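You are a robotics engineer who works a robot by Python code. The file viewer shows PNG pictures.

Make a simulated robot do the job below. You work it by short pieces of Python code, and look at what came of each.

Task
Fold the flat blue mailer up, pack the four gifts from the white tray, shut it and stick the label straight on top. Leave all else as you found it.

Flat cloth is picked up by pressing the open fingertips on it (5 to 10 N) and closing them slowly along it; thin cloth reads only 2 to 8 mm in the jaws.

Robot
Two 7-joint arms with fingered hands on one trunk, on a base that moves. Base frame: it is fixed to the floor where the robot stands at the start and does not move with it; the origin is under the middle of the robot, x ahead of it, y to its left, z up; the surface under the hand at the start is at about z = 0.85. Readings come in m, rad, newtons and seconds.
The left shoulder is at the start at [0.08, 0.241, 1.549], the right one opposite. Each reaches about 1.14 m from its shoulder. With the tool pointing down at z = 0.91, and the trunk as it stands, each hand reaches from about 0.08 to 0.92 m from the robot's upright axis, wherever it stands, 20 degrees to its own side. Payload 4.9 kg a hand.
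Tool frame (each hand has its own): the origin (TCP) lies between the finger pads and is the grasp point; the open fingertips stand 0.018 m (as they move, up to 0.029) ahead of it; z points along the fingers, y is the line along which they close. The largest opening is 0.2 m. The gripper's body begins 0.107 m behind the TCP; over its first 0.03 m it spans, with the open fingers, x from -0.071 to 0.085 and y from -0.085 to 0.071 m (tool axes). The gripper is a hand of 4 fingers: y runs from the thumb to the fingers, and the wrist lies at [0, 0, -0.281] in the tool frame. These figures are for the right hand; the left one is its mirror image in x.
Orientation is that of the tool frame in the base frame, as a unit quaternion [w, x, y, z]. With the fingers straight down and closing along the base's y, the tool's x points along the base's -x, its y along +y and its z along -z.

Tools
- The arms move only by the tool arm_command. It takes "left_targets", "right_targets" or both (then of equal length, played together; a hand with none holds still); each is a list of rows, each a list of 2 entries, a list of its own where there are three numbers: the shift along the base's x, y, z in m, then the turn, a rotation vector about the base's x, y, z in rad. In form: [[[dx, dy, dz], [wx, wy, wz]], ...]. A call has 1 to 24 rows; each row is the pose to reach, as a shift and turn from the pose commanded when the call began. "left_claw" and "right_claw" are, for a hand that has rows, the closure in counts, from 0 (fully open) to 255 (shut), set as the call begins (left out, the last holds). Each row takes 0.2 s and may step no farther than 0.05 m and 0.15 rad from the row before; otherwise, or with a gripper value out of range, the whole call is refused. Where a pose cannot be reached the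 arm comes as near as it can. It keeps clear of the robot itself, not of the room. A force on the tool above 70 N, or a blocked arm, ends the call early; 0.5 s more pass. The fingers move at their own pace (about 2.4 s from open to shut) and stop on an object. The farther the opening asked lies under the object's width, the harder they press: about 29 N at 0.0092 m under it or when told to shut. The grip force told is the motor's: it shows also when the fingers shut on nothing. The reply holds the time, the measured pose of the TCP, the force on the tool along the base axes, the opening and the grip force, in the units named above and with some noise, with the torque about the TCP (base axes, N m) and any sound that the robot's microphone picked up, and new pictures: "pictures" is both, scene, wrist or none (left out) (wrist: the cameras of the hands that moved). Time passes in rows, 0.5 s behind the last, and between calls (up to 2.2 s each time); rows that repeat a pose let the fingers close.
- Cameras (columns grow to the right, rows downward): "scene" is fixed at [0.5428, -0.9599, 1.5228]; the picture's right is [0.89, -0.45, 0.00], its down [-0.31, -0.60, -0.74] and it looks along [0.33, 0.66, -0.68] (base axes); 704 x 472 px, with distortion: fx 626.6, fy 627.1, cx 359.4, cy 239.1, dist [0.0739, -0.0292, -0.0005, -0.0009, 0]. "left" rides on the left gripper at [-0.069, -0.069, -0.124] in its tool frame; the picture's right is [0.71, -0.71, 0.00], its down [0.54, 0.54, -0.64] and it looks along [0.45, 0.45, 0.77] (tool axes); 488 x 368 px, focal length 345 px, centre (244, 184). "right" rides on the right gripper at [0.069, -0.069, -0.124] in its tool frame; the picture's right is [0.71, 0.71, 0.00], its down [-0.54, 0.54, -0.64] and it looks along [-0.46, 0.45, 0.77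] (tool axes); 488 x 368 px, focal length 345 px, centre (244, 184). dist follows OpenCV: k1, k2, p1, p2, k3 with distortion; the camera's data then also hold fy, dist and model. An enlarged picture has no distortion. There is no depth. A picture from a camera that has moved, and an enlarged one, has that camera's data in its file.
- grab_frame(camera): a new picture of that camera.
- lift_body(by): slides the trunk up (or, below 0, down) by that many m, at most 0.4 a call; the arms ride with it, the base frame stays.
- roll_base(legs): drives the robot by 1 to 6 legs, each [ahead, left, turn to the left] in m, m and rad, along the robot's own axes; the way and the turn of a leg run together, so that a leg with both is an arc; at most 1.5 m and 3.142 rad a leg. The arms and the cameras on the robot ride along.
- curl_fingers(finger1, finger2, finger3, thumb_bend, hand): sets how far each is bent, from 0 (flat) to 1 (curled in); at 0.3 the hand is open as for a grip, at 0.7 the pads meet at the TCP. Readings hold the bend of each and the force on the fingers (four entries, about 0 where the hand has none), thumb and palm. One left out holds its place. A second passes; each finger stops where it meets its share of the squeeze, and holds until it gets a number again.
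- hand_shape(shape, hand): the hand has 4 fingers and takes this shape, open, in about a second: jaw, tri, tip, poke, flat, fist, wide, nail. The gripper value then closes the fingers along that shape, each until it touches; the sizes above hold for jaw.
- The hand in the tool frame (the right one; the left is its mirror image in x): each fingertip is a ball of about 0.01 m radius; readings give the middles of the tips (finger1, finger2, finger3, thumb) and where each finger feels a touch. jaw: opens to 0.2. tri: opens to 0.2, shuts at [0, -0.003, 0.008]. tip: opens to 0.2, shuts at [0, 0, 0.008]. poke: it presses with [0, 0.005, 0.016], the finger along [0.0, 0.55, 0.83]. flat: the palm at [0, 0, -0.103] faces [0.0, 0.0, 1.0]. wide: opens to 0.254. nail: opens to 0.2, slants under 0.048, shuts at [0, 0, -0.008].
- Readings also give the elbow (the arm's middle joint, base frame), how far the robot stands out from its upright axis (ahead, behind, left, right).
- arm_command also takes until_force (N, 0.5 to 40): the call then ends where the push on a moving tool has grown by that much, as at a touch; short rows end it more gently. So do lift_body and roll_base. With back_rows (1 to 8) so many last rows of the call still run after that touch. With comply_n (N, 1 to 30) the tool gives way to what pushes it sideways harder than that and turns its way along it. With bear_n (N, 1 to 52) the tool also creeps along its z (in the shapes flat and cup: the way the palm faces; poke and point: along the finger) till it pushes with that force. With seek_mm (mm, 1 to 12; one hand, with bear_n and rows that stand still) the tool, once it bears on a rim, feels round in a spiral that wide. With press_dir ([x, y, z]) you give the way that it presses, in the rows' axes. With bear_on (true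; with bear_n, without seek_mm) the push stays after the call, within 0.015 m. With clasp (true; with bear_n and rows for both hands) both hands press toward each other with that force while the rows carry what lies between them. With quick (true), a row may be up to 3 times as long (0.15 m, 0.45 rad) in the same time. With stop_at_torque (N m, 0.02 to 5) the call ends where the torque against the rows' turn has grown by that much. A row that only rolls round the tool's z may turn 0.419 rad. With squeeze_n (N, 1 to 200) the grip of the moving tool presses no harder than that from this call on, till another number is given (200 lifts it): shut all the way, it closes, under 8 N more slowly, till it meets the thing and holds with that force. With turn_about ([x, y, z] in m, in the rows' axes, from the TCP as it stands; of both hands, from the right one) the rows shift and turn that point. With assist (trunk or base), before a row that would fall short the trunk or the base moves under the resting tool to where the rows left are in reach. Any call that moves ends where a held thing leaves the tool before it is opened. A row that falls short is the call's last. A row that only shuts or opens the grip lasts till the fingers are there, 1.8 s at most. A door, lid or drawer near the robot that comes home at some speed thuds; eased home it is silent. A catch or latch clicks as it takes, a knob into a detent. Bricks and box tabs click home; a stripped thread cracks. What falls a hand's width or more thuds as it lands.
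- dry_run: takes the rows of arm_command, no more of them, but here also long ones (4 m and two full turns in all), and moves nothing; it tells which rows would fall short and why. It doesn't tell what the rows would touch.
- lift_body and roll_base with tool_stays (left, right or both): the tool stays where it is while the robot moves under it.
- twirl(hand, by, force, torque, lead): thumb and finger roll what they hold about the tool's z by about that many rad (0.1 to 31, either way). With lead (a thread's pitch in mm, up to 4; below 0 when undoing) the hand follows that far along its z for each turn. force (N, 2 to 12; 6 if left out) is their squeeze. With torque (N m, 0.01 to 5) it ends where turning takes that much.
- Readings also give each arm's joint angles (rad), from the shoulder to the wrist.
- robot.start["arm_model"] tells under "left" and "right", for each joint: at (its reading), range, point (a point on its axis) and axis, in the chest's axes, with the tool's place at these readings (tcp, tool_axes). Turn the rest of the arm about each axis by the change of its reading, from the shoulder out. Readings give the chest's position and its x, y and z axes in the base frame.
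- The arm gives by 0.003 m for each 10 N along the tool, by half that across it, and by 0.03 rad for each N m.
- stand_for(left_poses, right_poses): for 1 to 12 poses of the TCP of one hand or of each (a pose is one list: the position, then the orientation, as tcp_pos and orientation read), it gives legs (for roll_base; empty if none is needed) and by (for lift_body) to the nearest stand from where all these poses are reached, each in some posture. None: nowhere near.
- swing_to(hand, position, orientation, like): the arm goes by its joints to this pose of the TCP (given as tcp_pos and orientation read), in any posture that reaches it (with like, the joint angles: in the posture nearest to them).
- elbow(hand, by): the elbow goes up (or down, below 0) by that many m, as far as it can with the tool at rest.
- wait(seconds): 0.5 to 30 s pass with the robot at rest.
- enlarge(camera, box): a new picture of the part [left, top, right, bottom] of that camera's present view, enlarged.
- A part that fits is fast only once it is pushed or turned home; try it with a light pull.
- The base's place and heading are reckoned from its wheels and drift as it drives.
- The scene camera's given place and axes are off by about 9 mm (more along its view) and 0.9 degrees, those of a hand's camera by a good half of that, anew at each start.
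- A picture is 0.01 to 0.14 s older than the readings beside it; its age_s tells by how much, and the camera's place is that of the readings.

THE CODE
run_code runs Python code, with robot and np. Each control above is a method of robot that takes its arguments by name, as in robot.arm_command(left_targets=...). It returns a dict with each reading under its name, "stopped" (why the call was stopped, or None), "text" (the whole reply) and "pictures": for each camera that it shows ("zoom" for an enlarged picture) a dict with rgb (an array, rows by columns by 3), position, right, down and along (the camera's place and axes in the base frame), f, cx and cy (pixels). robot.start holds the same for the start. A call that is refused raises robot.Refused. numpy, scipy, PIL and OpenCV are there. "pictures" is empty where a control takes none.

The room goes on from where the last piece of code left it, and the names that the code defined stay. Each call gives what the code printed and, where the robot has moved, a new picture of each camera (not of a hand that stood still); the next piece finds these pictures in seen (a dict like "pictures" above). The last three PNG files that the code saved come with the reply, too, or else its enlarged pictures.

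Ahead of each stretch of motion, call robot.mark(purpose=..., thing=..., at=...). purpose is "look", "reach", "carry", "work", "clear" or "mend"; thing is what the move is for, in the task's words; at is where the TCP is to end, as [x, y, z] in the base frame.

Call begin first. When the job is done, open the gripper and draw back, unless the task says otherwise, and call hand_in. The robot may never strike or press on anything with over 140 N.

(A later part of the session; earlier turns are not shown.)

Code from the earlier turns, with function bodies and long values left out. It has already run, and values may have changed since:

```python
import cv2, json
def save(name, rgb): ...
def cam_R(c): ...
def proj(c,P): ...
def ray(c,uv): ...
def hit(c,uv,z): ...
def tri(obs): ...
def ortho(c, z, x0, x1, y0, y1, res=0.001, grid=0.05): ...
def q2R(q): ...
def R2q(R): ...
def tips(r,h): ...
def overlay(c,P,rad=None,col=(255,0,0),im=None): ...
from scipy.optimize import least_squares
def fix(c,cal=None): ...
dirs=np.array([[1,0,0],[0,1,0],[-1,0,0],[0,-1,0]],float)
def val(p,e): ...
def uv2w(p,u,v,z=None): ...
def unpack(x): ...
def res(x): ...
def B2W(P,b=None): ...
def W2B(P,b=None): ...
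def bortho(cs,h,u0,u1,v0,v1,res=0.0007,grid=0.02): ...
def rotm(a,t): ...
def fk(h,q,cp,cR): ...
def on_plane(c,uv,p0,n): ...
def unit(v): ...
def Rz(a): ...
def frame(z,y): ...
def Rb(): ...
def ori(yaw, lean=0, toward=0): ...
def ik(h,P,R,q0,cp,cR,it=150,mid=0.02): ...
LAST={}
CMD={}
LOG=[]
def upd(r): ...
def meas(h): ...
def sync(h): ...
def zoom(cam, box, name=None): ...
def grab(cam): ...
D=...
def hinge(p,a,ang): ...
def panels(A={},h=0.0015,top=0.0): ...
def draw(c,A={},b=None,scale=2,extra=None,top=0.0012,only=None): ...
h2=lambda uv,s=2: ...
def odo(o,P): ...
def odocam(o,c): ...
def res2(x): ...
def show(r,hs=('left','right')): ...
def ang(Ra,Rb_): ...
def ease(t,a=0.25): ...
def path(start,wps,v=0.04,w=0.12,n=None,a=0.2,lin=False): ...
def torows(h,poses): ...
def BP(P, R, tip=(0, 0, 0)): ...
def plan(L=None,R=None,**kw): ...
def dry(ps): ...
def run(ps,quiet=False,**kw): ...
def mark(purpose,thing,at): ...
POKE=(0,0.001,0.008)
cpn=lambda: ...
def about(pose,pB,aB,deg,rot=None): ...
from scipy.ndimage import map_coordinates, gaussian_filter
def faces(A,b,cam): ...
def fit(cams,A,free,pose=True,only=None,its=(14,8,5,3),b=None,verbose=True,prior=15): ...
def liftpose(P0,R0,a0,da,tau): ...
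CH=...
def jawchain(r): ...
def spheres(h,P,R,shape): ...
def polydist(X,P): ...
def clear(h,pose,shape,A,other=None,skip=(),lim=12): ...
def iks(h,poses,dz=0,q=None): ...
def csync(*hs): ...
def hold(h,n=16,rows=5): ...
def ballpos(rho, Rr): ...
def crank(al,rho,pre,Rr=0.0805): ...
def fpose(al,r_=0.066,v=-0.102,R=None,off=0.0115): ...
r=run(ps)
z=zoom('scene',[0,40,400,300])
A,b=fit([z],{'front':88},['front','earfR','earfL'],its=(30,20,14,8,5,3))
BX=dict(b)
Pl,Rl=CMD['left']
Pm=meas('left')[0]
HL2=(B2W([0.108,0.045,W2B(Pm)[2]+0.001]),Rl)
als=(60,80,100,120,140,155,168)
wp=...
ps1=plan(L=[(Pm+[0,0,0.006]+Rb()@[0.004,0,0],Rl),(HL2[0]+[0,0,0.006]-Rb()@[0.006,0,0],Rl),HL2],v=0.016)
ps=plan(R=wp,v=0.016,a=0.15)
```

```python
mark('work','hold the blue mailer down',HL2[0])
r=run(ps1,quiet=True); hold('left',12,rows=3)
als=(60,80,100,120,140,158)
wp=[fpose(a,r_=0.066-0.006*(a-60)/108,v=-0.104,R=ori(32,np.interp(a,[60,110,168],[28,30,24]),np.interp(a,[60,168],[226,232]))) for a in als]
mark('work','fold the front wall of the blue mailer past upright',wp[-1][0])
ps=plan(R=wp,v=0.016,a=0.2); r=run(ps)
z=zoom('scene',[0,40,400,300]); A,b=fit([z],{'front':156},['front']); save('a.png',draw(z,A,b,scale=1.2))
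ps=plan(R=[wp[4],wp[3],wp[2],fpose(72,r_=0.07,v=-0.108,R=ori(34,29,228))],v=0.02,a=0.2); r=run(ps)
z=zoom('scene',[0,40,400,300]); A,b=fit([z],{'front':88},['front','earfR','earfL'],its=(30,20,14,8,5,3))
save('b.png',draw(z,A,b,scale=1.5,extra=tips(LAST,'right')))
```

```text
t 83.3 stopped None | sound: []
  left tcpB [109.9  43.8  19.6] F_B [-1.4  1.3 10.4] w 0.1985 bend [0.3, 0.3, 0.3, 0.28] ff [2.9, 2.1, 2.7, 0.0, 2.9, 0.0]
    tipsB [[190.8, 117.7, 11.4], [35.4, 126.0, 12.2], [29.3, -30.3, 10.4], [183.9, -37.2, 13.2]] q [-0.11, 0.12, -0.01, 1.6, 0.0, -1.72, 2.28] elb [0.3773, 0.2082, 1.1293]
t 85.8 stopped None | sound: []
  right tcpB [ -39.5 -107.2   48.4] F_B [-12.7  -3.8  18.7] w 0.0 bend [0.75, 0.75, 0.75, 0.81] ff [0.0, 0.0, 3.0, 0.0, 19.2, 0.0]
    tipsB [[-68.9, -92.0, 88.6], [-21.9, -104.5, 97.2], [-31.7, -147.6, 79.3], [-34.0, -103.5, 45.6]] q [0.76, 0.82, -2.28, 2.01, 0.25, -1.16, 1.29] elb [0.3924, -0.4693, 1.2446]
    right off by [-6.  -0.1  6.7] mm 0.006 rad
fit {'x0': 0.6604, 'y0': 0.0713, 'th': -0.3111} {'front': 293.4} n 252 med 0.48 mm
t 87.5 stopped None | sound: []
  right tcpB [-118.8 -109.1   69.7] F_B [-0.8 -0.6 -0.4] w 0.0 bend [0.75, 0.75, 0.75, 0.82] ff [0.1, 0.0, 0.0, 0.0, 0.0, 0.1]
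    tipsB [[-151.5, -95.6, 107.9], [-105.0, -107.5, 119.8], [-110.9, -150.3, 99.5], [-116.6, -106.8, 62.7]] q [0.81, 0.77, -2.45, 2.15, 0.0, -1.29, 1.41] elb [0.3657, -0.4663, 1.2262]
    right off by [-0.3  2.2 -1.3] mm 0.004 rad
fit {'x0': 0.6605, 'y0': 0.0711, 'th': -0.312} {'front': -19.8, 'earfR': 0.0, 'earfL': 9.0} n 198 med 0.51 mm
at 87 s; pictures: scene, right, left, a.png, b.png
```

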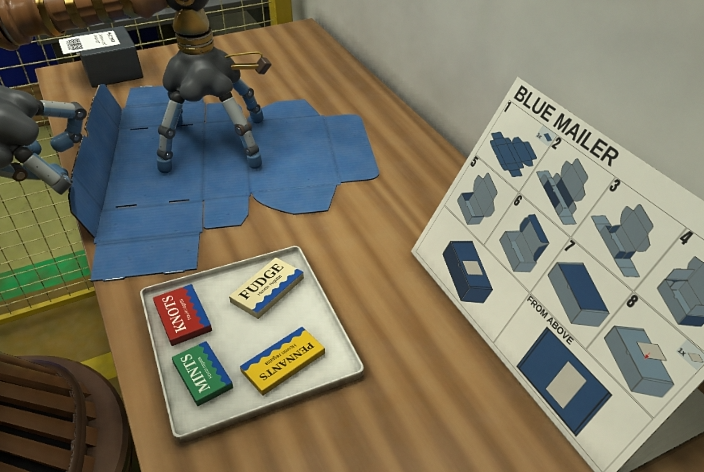

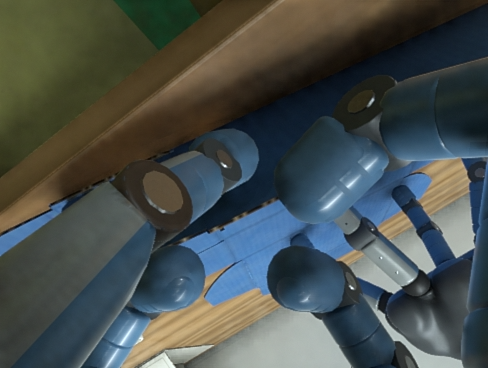

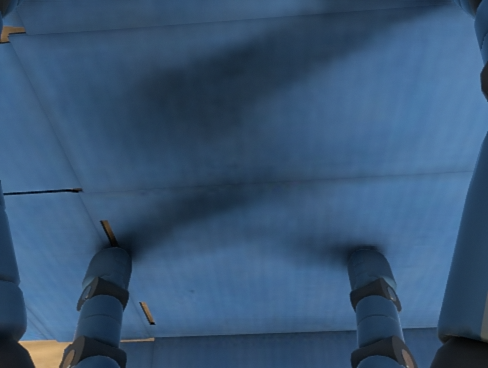

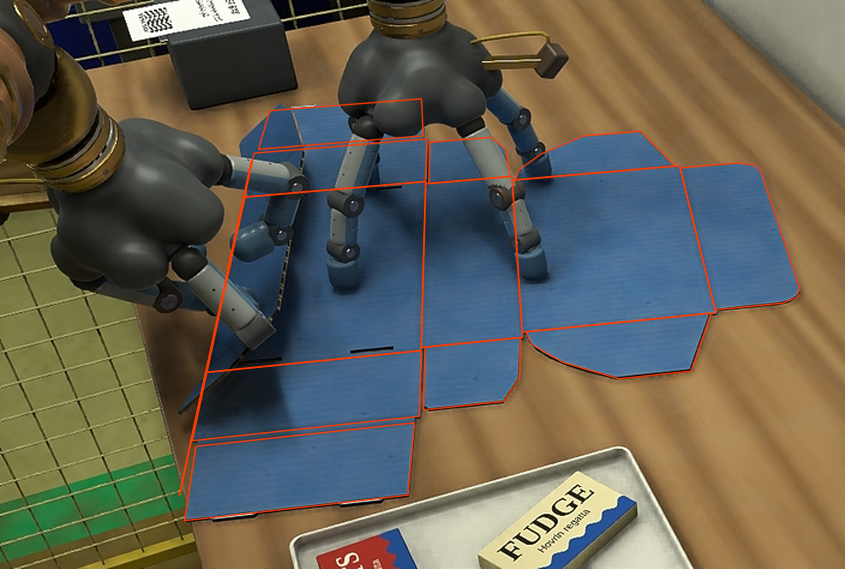

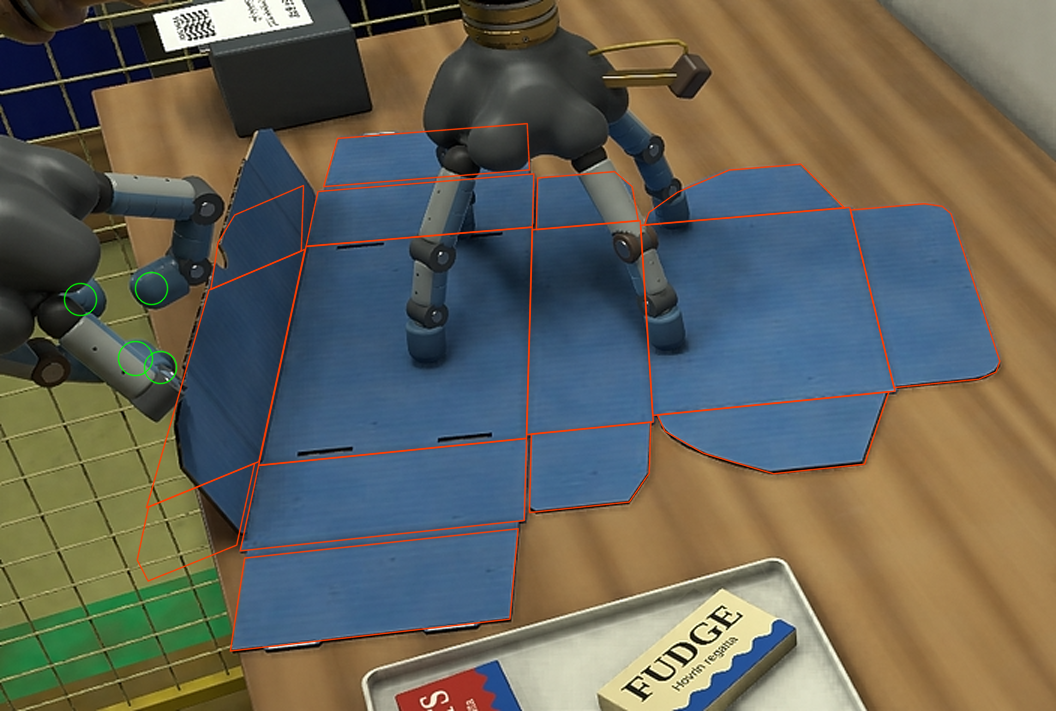

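```python
def fit(cams,A,free,pose=True,only=None,its=(14,8,5,3),b=None,verbose=True,prior=15):
    A=dict(A); b=dict(BX if b is None else b); cs=[fix(c) for c in cams]
    blue=[]
    for c in cs:
        im=c['rgb'].astype(float); blue.append(gaussian_filter((im[...,2]-im[...,0])/(im.sum(-1)+60),0.8))
    A0=dict(A); b0=dict(b)
    for rad in its:
        obs=[]
        for ci,c in enumerate(cs):
            F=faces(A,b,c); H_,W_=blue[ci].shape; m=np.zeros((H_,W_),np.uint8)
            for n,P in F.items():
                Q=np.vstack([np.linspace(P[i],P[(i+1)%len(P)],5) for i in range(len(P))]); uv=proj(c,Q)
                if abs(uv).max()<8000: cv2.fillPoly(m,[np.round(uv).astype(np.int32)],1)
            m=cv2.morphologyEx(m,cv2.MORPH_CLOSE,np.ones((5,5),np.uint8))
            for n,P in F.items():
                if only and n not in only: continue
                for i in range(len(P)):
                    a,e=P[i],P[(i+1)%len(P)]; k=max(1,int(np.linalg.norm(e-a)/0.008))
                    for t in (np.arange(k)+0.5)/k:
                        uv,uv2=proj(c,np.array([a+(e-a)*t,a+(e-a)*(t+0.01)])); tg=uv2-uv
                        if not(rad+4<uv[0]<W_-rad-5 and rad+4<uv[1]<H_-rad-5) or np.linalg.norm(tg)<1e-6: continue
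                        nn=np.array([tg[1],-tg[0]])/np.linalg.norm(tg); g=lambda s:m[int(round(uv[1]+s*nn[1])),int(round(uv[0]+s*nn[0]))]
                        if g(4)==g(-4): continue
                        if g(4): nn=-nn
                        s=np.arange(-rad-3,rad+3.1,0.5); pr=map_coordinates(blue[ci],[uv[1]+s*nn[1],uv[0]+s*nn[0]],order=1)
                        cr=[j for j in range(5,len(s)-6) if pr[j]>0.07>=pr[j+1] and pr[j-5]>0.14 and pr[j+6]<0.05]
                        if not cr: continue
                        j=min(cr,key=lambda j:abs(s[j])); s0=s[j]+0.5*(pr[j]-0.07)/(pr[j]-pr[j+1])
                        obs.append((ci,n,i,t,uv+s0*nn,nn,(a-c['position'])@c['along']/c['f']))
        xs=np.r_[b['x0']*1e3,b['y0']*1e3,b['th']*100,[A.get(k,0.) for k in free]]
        def un(x):
            x=x+xs; A2=dict(A); A2.update({k:x[3+j] for j,k in enumerate(free)})
            return A2,(dict(x0=x[0]/1e3,y0=x[1]/1e3,th=x[2]/100) if pose else b)
        def rs(x):
            A2,b2=un(x); x=x+xs; r=[]
            for ci,c in enumerate(cs):
                F=faces(A2,b2,c); o=[q for q in obs if q[0]==ci]
                if not o: continue
                P=np.array([F[n][i]*(1-t)+F[n][(i+1)%len(F[n])]*t for _,n,i,t,*_r in o]); uv=proj(c,P)
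                r+=list(((uv-np.array([q[4] for q in o]))*np.array([q[5] for q in o])).sum(1)*np.array([q[6] for q in o])*1e3)
            return np.r_[r,(x[:3]-[b0['x0']*1e3,b0['y0']*1e3,b0['th']*100])/[10,10,5],[(x[3+j]-A0.get(k,0))/prior for j,k in enumerate(free)]]
        s_=least_squares(rs,np.zeros(len(xs)),loss='cauchy',f_scale=max(1.5,rad/4),bounds=(-rad*0.9,rad*0.9),max_nfev=20)
        A,b=un(s_.x)
    if verbose: print('fit',{k:round(float(v),4) for k,v in b.items()},{k:round(float(A[k]),1) for k in free},'n',len(obs),'med %.2f mm'%np.median(abs(s_.fun[:len(obs)])))
    return A,b
BX=dict(x0=0.6605,y0=0.0711,th=-0.312)
A,b=fit([z],{'front':75},['front','earfR','earfL']); BX=dict(b); ANG=dict(A)
save('a.png',draw(z,A,b,scale=1.5,extra=tips(LAST,'right'))); show(LOG[-1])
print(W2B(tips(LOG[-2],'right')[3]), B2W([[-0.076,-0.298,0],[-0.076,0.298,0]]).round(3))
```

```text
fit {'x0': 0.6606, 'y0': 0.0713, 'th': -0.3128} {'front': 73.1, 'earfR': 1.5, 'earfL': -1.8} n 236 med 0.44 mm
t 87.5 stopped None | sound: []
  left tcpB [103.1  40.7  19.1] F_B [ 1.   0.2 10.7] w 0.1993 bend [0.3, 0.3, 0.3, 0.29] ff [2.4, 3.2, 2.9, 0.1, 2.7, 0.1]
    tipsB [[186.0, 112.3, 10.8], [33.0, 124.1, 10.5], [19.5, -30.7, 10.7], [175.3, -42.1, 11.5]] q [-0.11, 0.13, -0.01, 1.59, -0.0, -1.72, 2.29] elb [0.377, 0.2075, 1.1318]
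  right tcpB [-130.7 -104.8   69.7] F_B [-0.9 -0.6 -0.4] w 0.0 bend [0.75, 0.75, 0.75, 0.82] ff [0.1, 0.0, 0.0, 0.0, 0.0, 0.1]
    tipsB [[-163.0, -90.2, 107.9], [-116.9, -103.6, 119.8], [-124.2, -146.2, 99.5], [-128.5, -102.5, 62.7]] q [0.81, 0.77, -2.45, 2.15, 0.0, -1.29, 1.41] elb [0.3657, -0.4663, 1.2262]
[-0.04580021 -0.1018968   0.04559653] [[ 0.497 -0.189  0.85 ]
 [ 0.68   0.378  0.85 ]]
at 87 s; pictures: a.png
```

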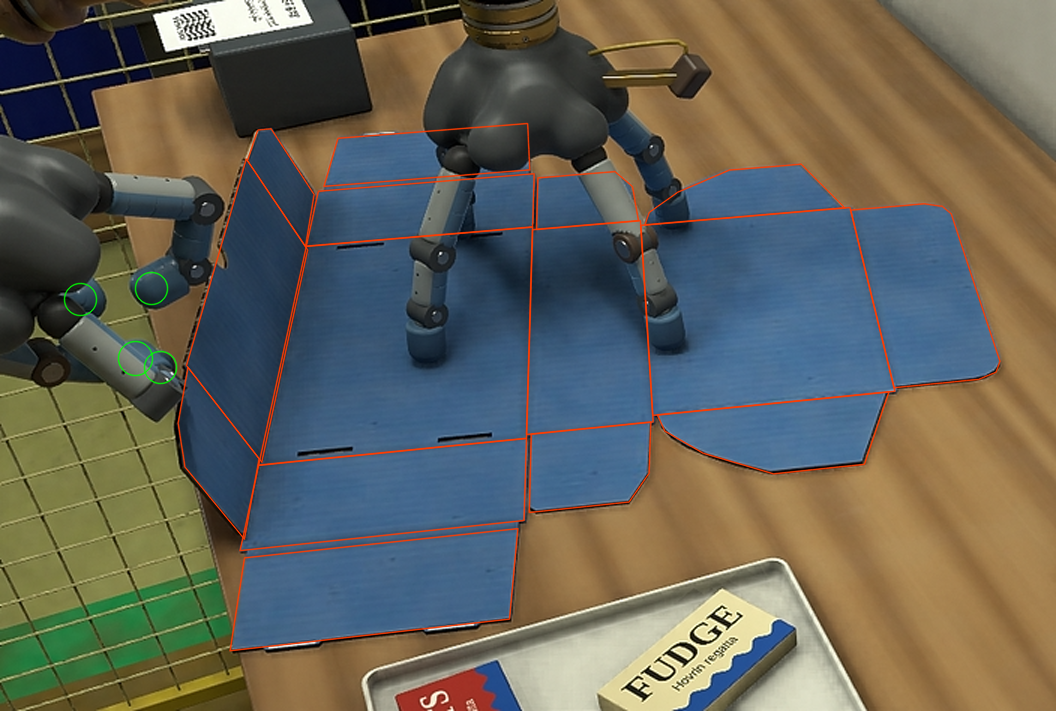

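```python
KB=[0,0.3,0.7,1.0]; KA=np.array([[40.6,40.6,40.6],[38,18.7,6.4],[-4.5,-29,-45],[-18,-77,-121]]); LK=np.array([0.060,0.0412,0.030]); ROOT=np.array([0.056,-0.1085])
def chain(b):
    a=np.radians([np.interp(b,KB,KA[:,j]) for j in range(3)])
    return np.vstack([ROOT,ROOT+np.cumsum(np.column_stack([np.sin(a),np.cos(a)])*LK[:,None],0)])
def jawchain(b): return chain(b)   # numbers in a shape are bends from now on
for b_ in(0,0.3,0.35,0.5,0.6,0.69,0.87,1): print(b_,chain(b_)[-1].round(4))
def ftip(h,i,b):
    c=chain(b)[-1]; return dirs[i]*[1 if h=='right' else -1,1,1]*c[0]+[0,0,c[1]]
def sdist(X,rad,PN,names_):
    return {n:polydist(X,PN[n])-0.0013-rad for n in names_}
def fixcost(x,verbose=False):
    P=x[:3]/1e3; R=ori(x[3],x[4],x[5]); bends=list(x[6:10]/100); A={'front':88,'back':89,'earfL':x[10],'earbL':x[11]}
    X,rad,N=spheres('left',P,R,bends); PN=panels(A); N=np.array(N); r=[]
    t=[P+R@ftip('left',i,bends[i]) for i in range(4)]
    ds=sdist(X,rad,PN,['front','back','lid','dustL','earfL','earbL'])
    for n,dd in ds.items():
        m=np.full(len(dd),0.006 if n in('lid','dustL') else 0.003)
        if n=='back': m[N=='f2.2']=-0.0005
        if n=='front': m[N=='f4.2']=-0.0005
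        if n.startswith('ear'): m[:]=0
        r+=list(np.maximum(0,m-dd)*2e3)
    m=np.full(len(rad),0.008); m[N=='f3.2']=0.0025; r+=list(np.maximum(0,m-(X[:,2]-rad))*2e3)
    # hook finger stays behind the back wall and the thumb before the front wall
    r+=[(t[1][0]-0.095)*3e3,max(0,t[1][1]-0.104)*2e3,max(0,t[1][2]-0.066)*2e3,max(0,0.045-t[1][2])*1e3]
    r+=[(t[3][0]+0.096)*3e3,max(0,t[3][1]-0.108)*2e3,max(0,t[3][2]-0.066)*2e3,max(0,0.04-t[3][2])*1e3]
    r+=[(t[2][2]-0.0128)*3e3,max(0,t[2][1]-0.085)*0.5e3,max(0,0.03-X[:,1].min())*1e3,max(0,0.30-bends[3])*300]
    r+=[x[10]/40,x[11]/40,(x[4]-55)/20,(x[5]-105)/20,(x[6]-60)/30]
    if verbose: print(x.round(1),'tips',(np.array(t)*1e3).round(0).tolist(),{n:round(float(dd.min()*1e3)) for n,dd in ds.items()},'cost %.1f'%np.sum(np.square(r)))
    return np.array(r)
lo=[-60,0,20,-60,30,60,30,0,30,0,0,0]; hi=[80,160,110,60,80,150,100,70,75,70,100,100]
sols=[]
for x0_ in([10,90,58,0,58,100,65,40,52,30,20,20],[20,75,55,15,55,115,65,48,52,25,10,50],[0,100,58,0,60,90,65,36,52,36,10,10]):
    s_=least_squares(fixcost,x0_,bounds=(lo,hi),diff_step=1e-3,x_scale=10,max_nfev=60); fixcost(s_.x,True); sols.append(s_)
```

```text
0 [ 0.1414 -0.0089]
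0.3 [0.1095 0.0076]
0.35 [0.0975 0.0122]
0.5 [0.0597 0.0183]
0.6 [0.0343 0.0159]
0.69 [0.0125 0.0095]
0.87 [-0.0208 -0.0259]
1 [-0.0284 -0.0576]
[ 7.2 96.3 61.2 16.9 55.6 99.8 60.  37.6 55.5 30.   6.9 26.6] tips [[17.0, 65.0, 80.0], [97.0, 107.0, 44.0], [-0.0, 106.0, 14.0], [-97.0, 64.0, 68.0]] {'front': 0, 'back': -1, 'lid': 13, 'dustL': 6, 'earfL': 11, 'earbL': -1} cost 402.8
[-41.2  58.6  50.6  16.4  48.  105.8  61.7   0.   59.4  49.5   0.7   0.2] tips [[-32.0, 29.0, 63.0], [93.0, 104.0, 56.0], [-45.0, 70.0, 13.0], [-96.0, 29.0, 39.0]] {'front': 1, 'back': -9, 'lid': 5, 'dustL': 7, 'earfL': 0, 'earbL': 5} cost 603.6
[ 7.3 96.1 61.1 17.1 55.5 99.8 60.  37.6 55.5 30.   0.5 26.8] tips [[17.0, 65.0, 80.0], [97.0, 107.0, 44.0], [-0.0, 106.0, 14.0], [-97.0, 64.0, 68.0]] {'front': 0, 'back': -1, 'lid': 13, 'dustL': 6, 'earfL': 11, 'earbL': -1} cost 403.1
at 87 s; pictures: none, as the robot has not moved
```

```python
_pan0=panels
def panels(A={},h=0.0015,top=0.0):
    out=_pan0(A,h,top)
    if A.get('pitch') or A.get('tilt') or A.get('dz'):
        M=hinge([D['W2'],0,h],[1,0,0],A.get('tilt',0))@hinge([D['W2'],0,h],[0,1,0],A.get('pitch',0))
        out={n:P@M[:3,:3].T+M[:3,3]+[0,0,A.get('dz',0)/1e3] for n,P in out.items()}
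    return out
r_=fixcost(sols[0].x); print(np.argsort(-abs(r_))[:8],np.sort(-abs(r_))[:8].round(1),len(r_))
csync('left','right')
fa=np.radians(73); pin=np.array([-D['W2']-0.060*np.cos(fa),0.05,0.0015+0.060*np.sin(fa)])
Rp=ori(45,14,215); TIP=(0,0,0.009)
up=BP((-0.115,-0.04,0.135),Rp,TIP)
PIN=BP(pin,Rp,TIP); LIFT=BP(pin+[0.02,0,0.125],ori(45,14,250),TIP)
dry({'right':[BP((-0.135,-0.1,0.1),ori(38,24,224),TIP),up,BP(pin+[-0.01,0,0.04],Rp,TIP),PIN,LIFT]})
FB=[0.60,0.376,0.555,0.08]; HK=ftip('left',1,FB[1])
pre=BP((0.11,0.245,0.03),ori(100,68,108),HK)
ent=BP((0.10,0.10,0.03),ori(100,68,108),HK)
fixp=BP(sols[0].x[:3]/1e3,ori(*sols[0].x[3:6]))
iks('left',[pre,ent,fixp]); iks('right',[PIN,LIFT])
print(clear('left',pre,FB,ANG,lim=30), spheres('left',*pre,FB)[0][-2:].round(3))
dry({'left':[BP((0.1,0.06,0.07),ori(135)),BP((0.09,0.22,0.11),ori(115,35,105)),pre,ent,fixp]})
```

```text
[408  77 399  46 400  45 403 405] [-10.7  -8.6  -6.7  -5.8  -5.2  -5.1  -4.5  -4.3] 416
5 rows: right hand would fall short: row 2, 3, 4, 5 (row 2: the arm would meet the other arm; short by 0.014 m and 0.035 rad; the last pose is in reach with the trunk moved by -0.15 m; with assist the robot looks for a place from which the rows are in reach)
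right fingertips at the last pose, as now bent (base frame): [[0.577, 0.164, 1.084], [0.622, 0.149, 1.088], [0.609, 0.105, 1.077], [0.6, 0.143, 1.035]]
   left dz 0 err 0.000 margin 0.24 [ 1.04  0.44 -0.64  1.04  1.4  -1.77  1.17] elbow [0.45 0.39 1.18]
   left dz 0 err 0.000 margin 0.31 [ 1.12  0.18 -0.78  1.39  1.3  -1.69  1.33] elbow [0.37 0.31 1.14]
   left dz 0 err 0.000 margin 0.10 [ 1.08  0.06 -0.59  1.48  0.95 -1.9  -0.16] elbow [0.34 0.27 1.13]
   right dz 0 err 0.000 margin 0.50 [ 0.13  0.65 -1.74  1.73  0.42 -1.51  1.  ] elbow [ 0.45 -0.28  1.21]
   right dz 0 err 0.000 margin 0.62 [ 0.15  1.04 -1.8   1.94  0.83 -1.39  1.2 ] elbow [ 0.56 -0.33  1.34]
['f2.2-table 20'] [[0.828 0.51  1.075]
 [0.89  0.342 1.096]]
5 rows: every row is in reach
left fingertips at the last pose, as now bent (base frame): [[0.701, 0.092, 0.997], [0.805, 0.147, 0.897], [0.694, 0.218, 0.817], [0.588, 0.163, 0.918]]
at 87 s; pictures: scene
```

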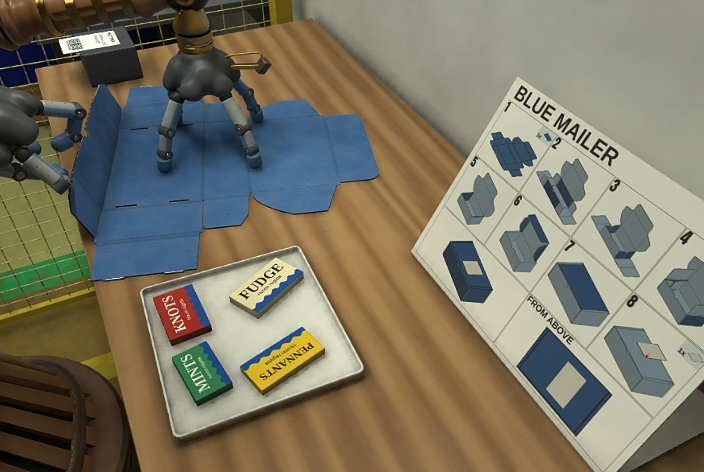

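```python
Pl,Rl=CMD['left']; Pm=meas('left')[0]
pre=BP((0.105,0.25,0.07),ori(100,66,108),HK)
mark('reach','back wall of the blue mailer',pre[0])
ps=plan(L=[(Pm+[0,0,0.02],Rl),BP((0.10,0.14,0.085),ori(122,20,105)),pre],R=[BP((-0.145,-0.10,0.10),ori(38,24,224),TIP),BP((-0.15,-0.08,0.135),ori(42,20,220),TIP)],v=0.04,w=0.13)
for i in range(0,len(ps['left']),2): print(clear('left',ps['left'][i],'jaw',ANG,('right',ps['right'][i],'poke'),lim=15),spheres('left',*ps['left'][i],'jaw')[0][-2].round(2))
dry(ps)
```

```text
['f3.2-base -1', 'f4.2-back 3', 'f4.2-lid -1', 'f1.2-dustL 2', 'f2.2-outL 1', 'f3.2-table 2', 'hands f3.0-f2.1 128'] [0.77 0.08 1.15]
['hands f3.0-f2.0 132'] [0.78 0.12 1.19]
['hands f3.1-f2.0 181'] [0.8  0.26 1.2 ]
['hands f3.2-f2.1 209'] [0.8  0.35 1.2 ]
['hands f3.2-f2.0 229'] [0.81 0.42 1.18]
['hands f3.2-f2.0 240'] [0.82 0.48 1.15]
['hands f3.2-f2.0 241'] [0.82 0.51 1.13]
14 rows: every row is in reach
left fingertips at the last pose, as now bent (base frame): [[0.933, 0.24, 1.02], [0.841, 0.29, 0.907], [0.717, 0.253, 0.99], [0.809, 0.202, 1.105]]
right fingertips at the last pose, as now bent (base frame): [[0.464, 0.066, 1.03], [0.507, 0.048, 1.042], [0.492, 0.004, 1.03], [0.493, 0.041, 0.986]]
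at 87 s; pictures: scene
```

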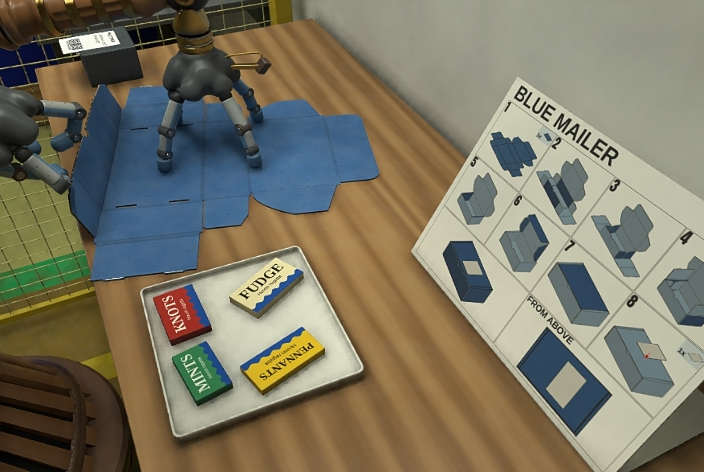

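```python
r=run(ps)
r=upd(robot.curl_fingers(hand='left',finger1=FB[0],finger2=FB[1],finger3=FB[2],thumb_bend=FB[3]))
mark('reach','front wall of the blue mailer',PIN[0])
r=upd(robot.hand_shape(shape='jaw',hand='right')); show(r); print(r['left_fingertips'],[ftip('left',i,FB[i]).round(4) for i in range(4)])
z=zoom('scene',[0,40,400,300]); A,b=fit([z],ANG,['front']); cl=grab('left')
save('a.png',draw(z,A,b,scale=1.5)); save('b.png',draw(cl,A,b,extra=tips(LAST,'left')))
```

```text
t 91.5 stopped None | sound: []
  left tcpB [101.2 224.9 158.3] F_B [ 0.1 -0.1  0.5] w 0.1997 bend [0.3, 0.3, 0.3, 0.3] ff [0.0, 0.0, 0.0, 0.0, 0.0, 0.0]
    tipsB [[209.8, 245.2, 169.7], [106.2, 264.0, 56.4], [-2.7, 190.7, 141.2], [102.8, 170.6, 254.0]] q [0.6, 0.35, 0.09, 1.23, 1.07, -2.02, 1.22] elb [0.4617, 0.32, 1.1634]
  right tcpB [-152.2  -84.9  143.3] F_B [ 1.  -0.6  0.9] w 0.0 bend [0.75, 0.75, 0.75, 0.82] ff [0.0, 0.1, 0.0, 0.1, 0.1, 0.0]
    tipsB [[-185.6, -68.3, 179.6], [-137.8, -72.0, 191.5], [-138.6, -118.3, 180.0], [-150.6, -83.8, 135.9]] q [0.61, 0.73, -2.19, 2.26, 0.25, -1.63, 1.18] elb [0.4048, -0.4109, 1.2193]
    left off by [0.9 1.5 0.2] mm 0.005 rad
    right off by [ 0.1 -3.  -0.2] mm 0.008 rad
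t 93.7 stopped None | sound: []
  left tcpB [100.9 225.  158.6] F_B [0.2 0.1 0.5] w 0.1303 bend [0.6, 0.37, 0.55, 0.0] ff [0.0, 0.1, 0.1, 0.1, 0.0, 0.0]
    tipsB [[136.6, 226.9, 159.3], [104.1, 257.9, 71.1], [57.6, 206.5, 148.9], [96.4, 175.7, 290.2]] q [0.6, 0.35, 0.09, 1.23, 1.07, -2.02, 1.22] elb [0.4617, 0.32, 1.1634]
  right tcpB [-152.5  -84.5  142.8] F_B [ 0.   0.9 -1.1] w 0.1902 bend [0.31, 0.31, 0.31, 0.32] ff [0.1, 0.0, 0.0, 0.0, 0.0, 0.1]
    tipsB [[-222.9, -3.2, 133.8], [-76.5, -15.1, 170.6], [-78.4, -161.8, 136.0], [-226.2, -151.3, 97.5]] q [0.61, 0.73, -2.19, 2.26, 0.25, -1.63, 1.18] elb [0.4048, -0.4109, 1.2193]
[[-0.0349, 0.0006, 0.008], [0.0, 0.0932, 0.0077], [0.0474, 0.0004, 0.0079], [-0.0004, -0.1401, -0.0117]] [array([-0.0343,  0.    ,  0.0159]), array([0.    , 0.0911, 0.0141]), array([0.0457, 0.    , 0.0176]), array([ 0.    , -0.1336, -0.003 ])]
fit {'x0': 0.6603, 'y0': 0.0712, 'th': -0.3116} {'front': 73.4} n 264 med 0.48 mm
at 94 s; pictures: scene, right, left, a.png, b.png
```

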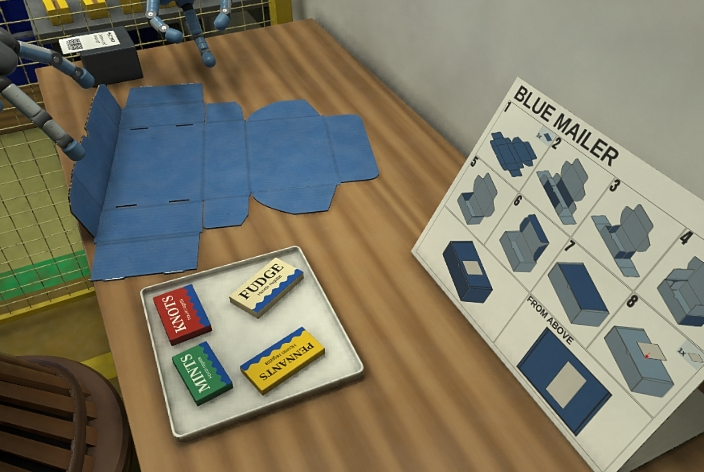

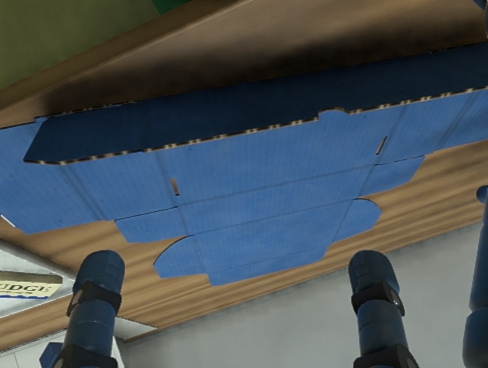

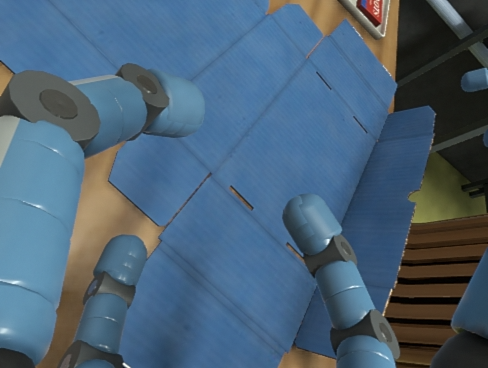

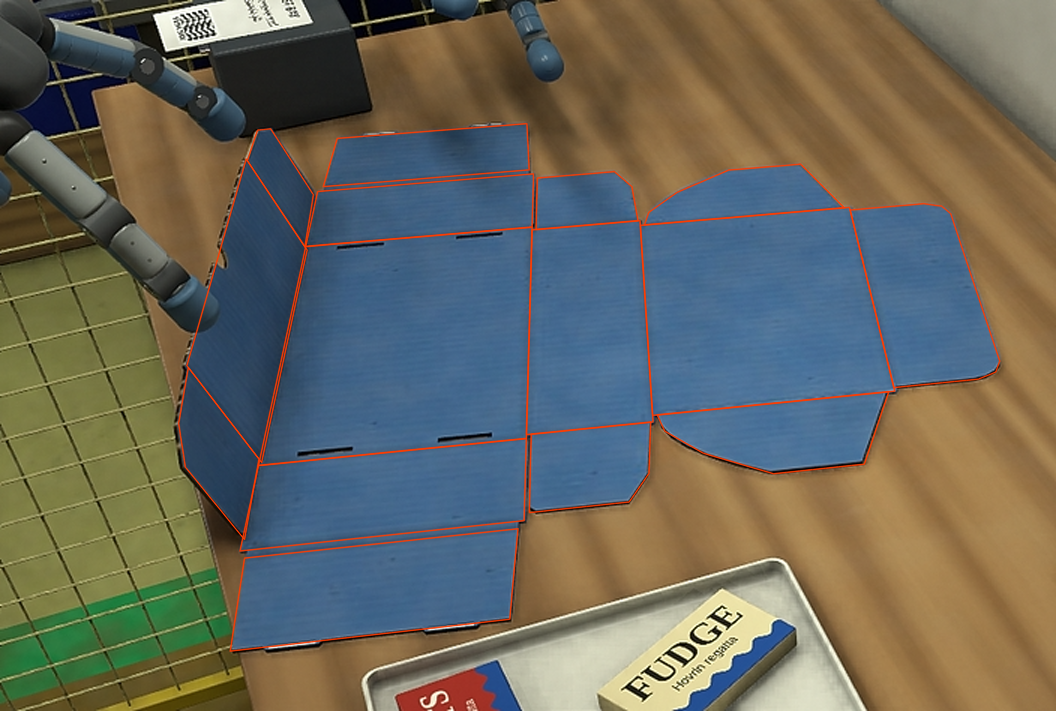

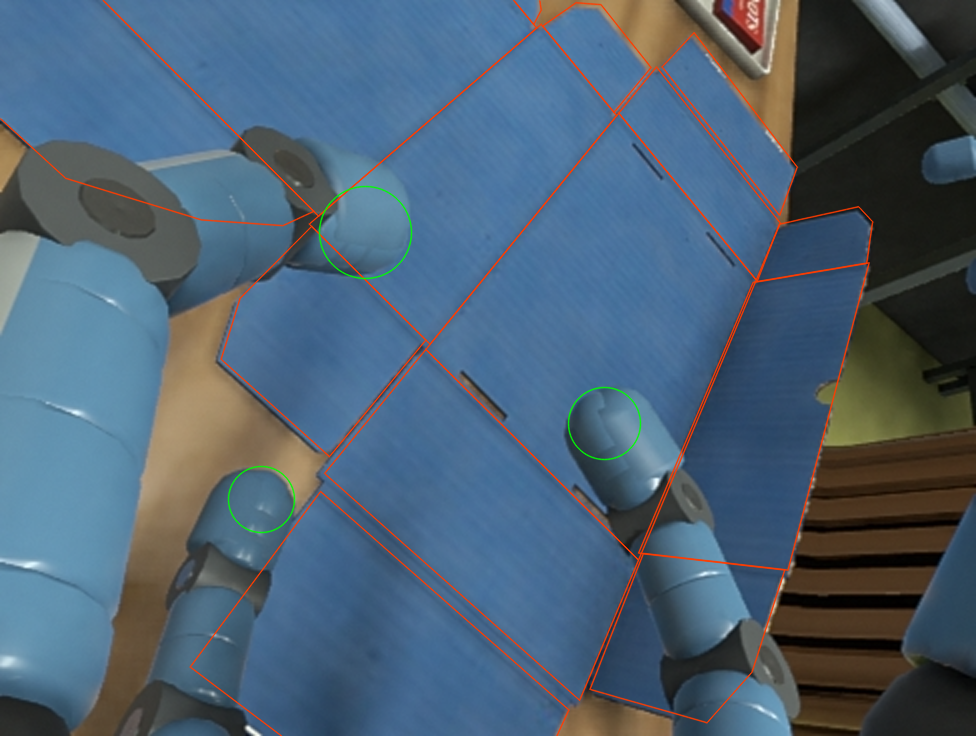

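```python
BX=dict(b); ANG=dict(A)
def toolcam(h):
    sx=1 if h=='right' else -1
    c=dict(position=np.array([sx*0.069,-0.069,-0.124]),right=np.array([0.7071,sx*0.7071,0]),down=np.array([-sx*0.5417,0.5417,-0.6428]),along=np.array([-sx*0.4545,0.4545,0.766]),f=344.8,cx=244.,cy=184.,cam=h)
    return fix(c)
tc=toolcam('left')
for nm,uv,ax in[('f1 .6 pin1',(117,206),1),('f1 .6 pin2',(293,166),1),('f3 .555 pin1',(765,660),1),('f3 .555 pin2',(688,497),1),('f2 .376 pin2',(183,577),0),('claw pin2',(234,206),1),('poke pin1',(594,384),0),('poke pin2',(493,322),0)]:
    n=np.eye(3)[ax]; print(nm,on_plane(tc,h2(uv),-0.0125*n,n).round(4))
print([ (tc['position']+ray(tc,proj(tc,np.array([t]))[0])*0).round(3) for t in LAST['left_fingertips'][:1]],[((proj(tc,np.array([t]))[0]+.5)*2-.5).round() for t in LAST['left_fingertips'][:3]])
csync('right')
pin=np.array([-D['W2']-0.060*np.cos(fa),0.05,0.0015+0.060*np.sin(fa)])
PIN=BP(pin,Rp,TIP); LIFT=BP(pin+[0.02,0,0.125],ori(45,14,250),TIP)
ps=plan(R=[BP(pin+[-0.016,-0.015,0.048],Rp,TIP),PIN],v=0.018); dry(ps); dry({'right':[PIN,LIFT]})
```

```text
f1 .6 pin1 [-0.0705 -0.0125 -0.0519]
f1 .6 pin2 [-0.0548 -0.0125 -0.0157]
f3 .555 pin1 [ 0.0748 -0.0125 -0.0553]
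f3 .555 pin2 [ 0.0601 -0.0125 -0.0201]
f2 .376 pin2 [-0.0125  0.0909 -0.0278]
claw pin2 [-0.0596 -0.0125 -0.0367]
poke pin1 [-0.0125 -0.0367 -0.0563]
poke pin2 [-0.0125 -0.0179 -0.0243]
[array([-0.067, -0.07 , -0.126])] [array([358., 223.]), array([256., 493.]), array([598., 416.])]
13 rows: every row is in reach
right fingertips at the last pose, as now bent (base frame): [[0.53, 0.248, 0.904], [0.673, 0.198, 0.936], [0.629, 0.052, 0.914], [0.485, 0.1, 0.883]]
2 rows: every row is in reach
right fingertips at the last pose, as now bent (base frame): [[0.548, 0.24, 1.045], [0.694, 0.191, 1.059], [0.649, 0.047, 1.023], [0.503, 0.095, 1.011]]
at 94 s; pictures: scene
```

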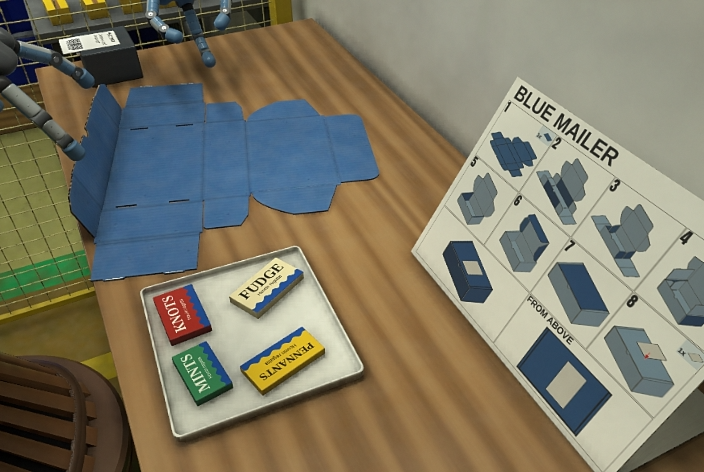

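```python
_chain0=chain
def chain(b):
    if b<0.3 or b>0.7: return _chain0(b)
    r=0.11-0.25*(b-0.3); a3=np.radians(np.interp(r,[0.01,0.035,0.047,0.093,0.11],[-52,-38,-30,-2,6]))
    T=np.array([r,0.008]); p2=T-LK[2]*np.array([np.sin(a3),np.cos(a3)]); dv=p2-ROOT; L=min(np.linalg.norm(dv),LK[0]+LK[1]-1e-5)
    a1=np.arctan2(dv[0],dv[1])+np.arccos((LK[0]**2+L*L-LK[1]**2)/(2*LK[0]*L))
    return np.array([ROOT,ROOT+LK[0]*np.array([np.sin(a1),np.cos(a1)]),p2,T])
print([chain(b_).round(3).tolist() for b_ in(0.376,0.555,0.6,0.7)])
CH['claw']=[(0.056,-0.1085),(0.094,-0.062),(0.061,-0.034),(0.034,-0.038)]
r=run(ps,right_claw=188)
r=upd(robot.arm_command(right_targets=[[[0,0,0],[0,0,0]]],right_claw=255,squeeze_n=10)); show(r,('right',)); print(r['right_gripper_force'],r.get('right_touch'))
z=zoom('scene',[0,20,400,290]); A,b=fit([z],ANG,['front']); save('a.png',draw(z,A,b,scale=1.5,extra=tips(LAST,'right')))
```

```text
[[[0.056, -0.108], [0.095, -0.063], [0.093, -0.022], [0.091, 0.008]], [[0.056, -0.108], [0.081, -0.054], [0.061, -0.018], [0.046, 0.008]], [[0.056, -0.108], [0.074, -0.051], [0.053, -0.016], [0.035, 0.008]], [[0.056, -0.108], [0.048, -0.049], [0.034, -0.01], [0.01, 0.008]]]
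t 97.0 stopped None | sound: []
  right tcpB [-103.3   48.    67.2] F_B [ 0.2  0.4 -0.1] w 0.0517 bend [0.6, 0.6, 0.6, 0.6] ff [0.0, 0.1, 0.0, 0.1, 0.0, 0.0]
    tipsB [[-125.5, 73.5, 57.4], [-77.4, 73.0, 67.3], [-77.0, 23.5, 61.2], [-126.3, 24.6, 51.3]] q [0.15, 0.6, -1.72, 1.76, 0.36, -1.54, 0.98] elb [0.4345, -0.277, 1.1967]
    right off by [-1.5 -0.8 -0.4] mm 0.011 rad
t 99.4 stopped None | sound: []
  right tcpB [-101.2   47.3   66.2] F_B [-0.2 -0.1  0.6] w 0.0034 bend [0.69, 0.69, 0.68, 0.7] ff [10.1, 7.2, 8.3, 0.0, 12.9, 0.1]
    tipsB [[-106.9, 57.7, 58.6], [-88.5, 57.6, 63.1], [-88.7, 39.1, 60.4], [-105.7, 42.7, 55.9]] q [0.15, 0.6, -1.72, 1.75, 0.36, -1.54, 0.98] elb [0.4345, -0.277, 1.1967]
9.4 [[0.006, 0.0025, 0.0079], [0.0027, 0.0078, 0.0078], [-0.0095, -0.0032, 0.0099], [-0.001, -0.004, 0.0079]]
fit {'x0': 0.6609, 'y0': 0.0725, 'th': -0.3151} {'front': 72.8} n 247 med 0.45 mm
at 99 s; pictures: scene, right, a.png
```

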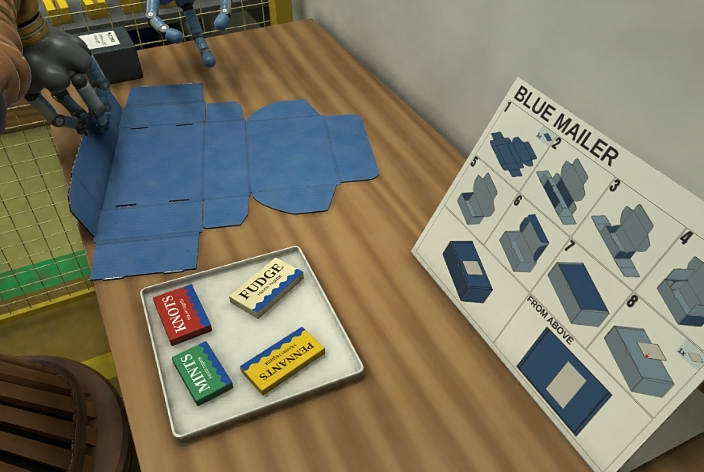

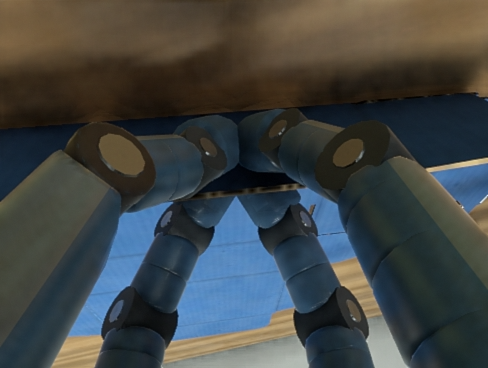

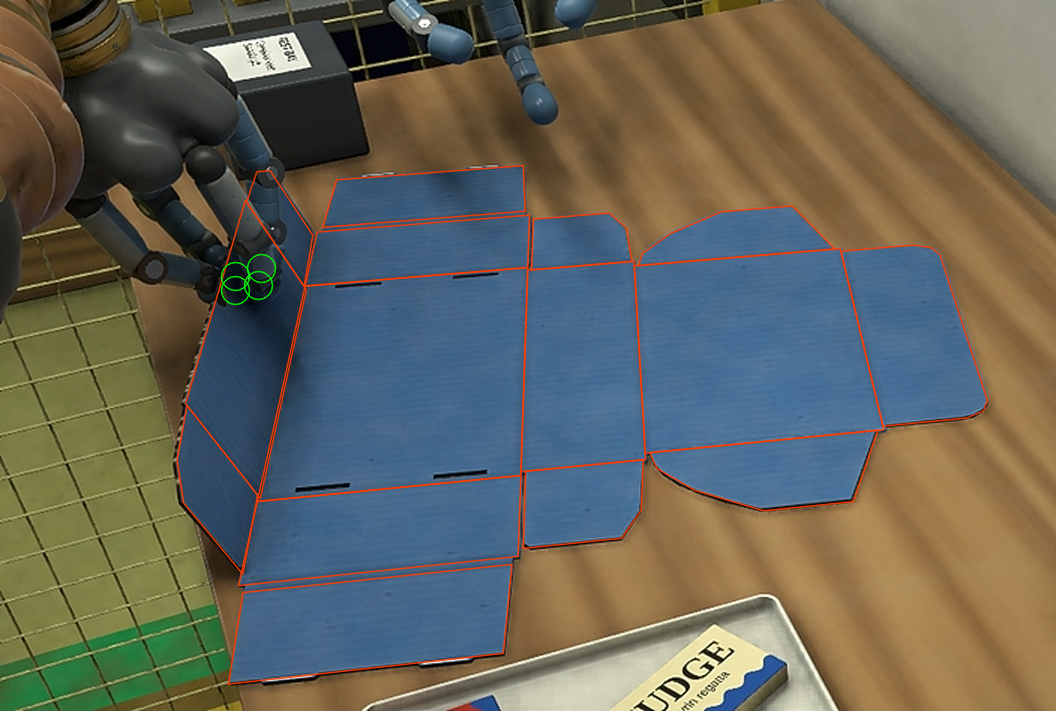

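```python
LIFT=BP(pin+[0.022,0,0.12],ori(45,13,245),TIP)
mark('work','tilt the blue mailer by its front wall to get under the back wall',LIFT[0])
ps=plan(R=[BP(pin+[0.004,0,0.05],ori(45,13.5,228),TIP),LIFT],v=0.016,a=0.25); r=run(ps)
z=zoom('scene',[0,0,400,290]); cl=grab('left')
A0=dict(ANG,pitch=25,back=10,lid=10,tuck=5,dz=35,front=65); b0=dict(BX); b0['x0']-=0.02
A,b=fit([z],A0,['pitch','tilt','dz','back','lid','tuck','front','outL','outR'],b=b0,its=(30,20,14,8,5,3),prior=25)
save('a.png',draw(z,A,b,scale=1.5)); save('b.png',draw(cl,A,b,extra=tips(LAST,'left')))
```

```text
t 102.2 stopped None | sound: []
  right tcpB [-79.3  48.7 187.2] F_B [-1.4 -0.  -1. ] w 0.0034 bend [0.7, 0.69, 0.68, 0.7] ff [11.0, 7.4, 8.8, 0.0, 15.5, 0.0]
    tipsB [[-85.9, 59.4, 181.0], [-67.1, 59.4, 183.4], [-67.4, 41.1, 179.5], [-84.8, 44.7, 177.2]] q [0.19, 0.68, -1.57, 1.95, 0.59, -1.68, 0.93] elb [0.466, -0.3057, 1.2238]
    right off by [-0.4  0.5 -0.4] mm 0.004 rad
fit {'x0': 0.6669, 'y0': 0.0776, 'th': -0.3058} {'pitch': 15.7, 'tilt': 2.3, 'dz': 70.9, 'back': 2.4, 'lid': 0.7, 'tuck': 1.5, 'front': 67.9, 'outL': -0.7, 'outR': -0.4} n 228 med 0.39 mm
at 102 s; pictures: scene, right, a.png, b.png
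```

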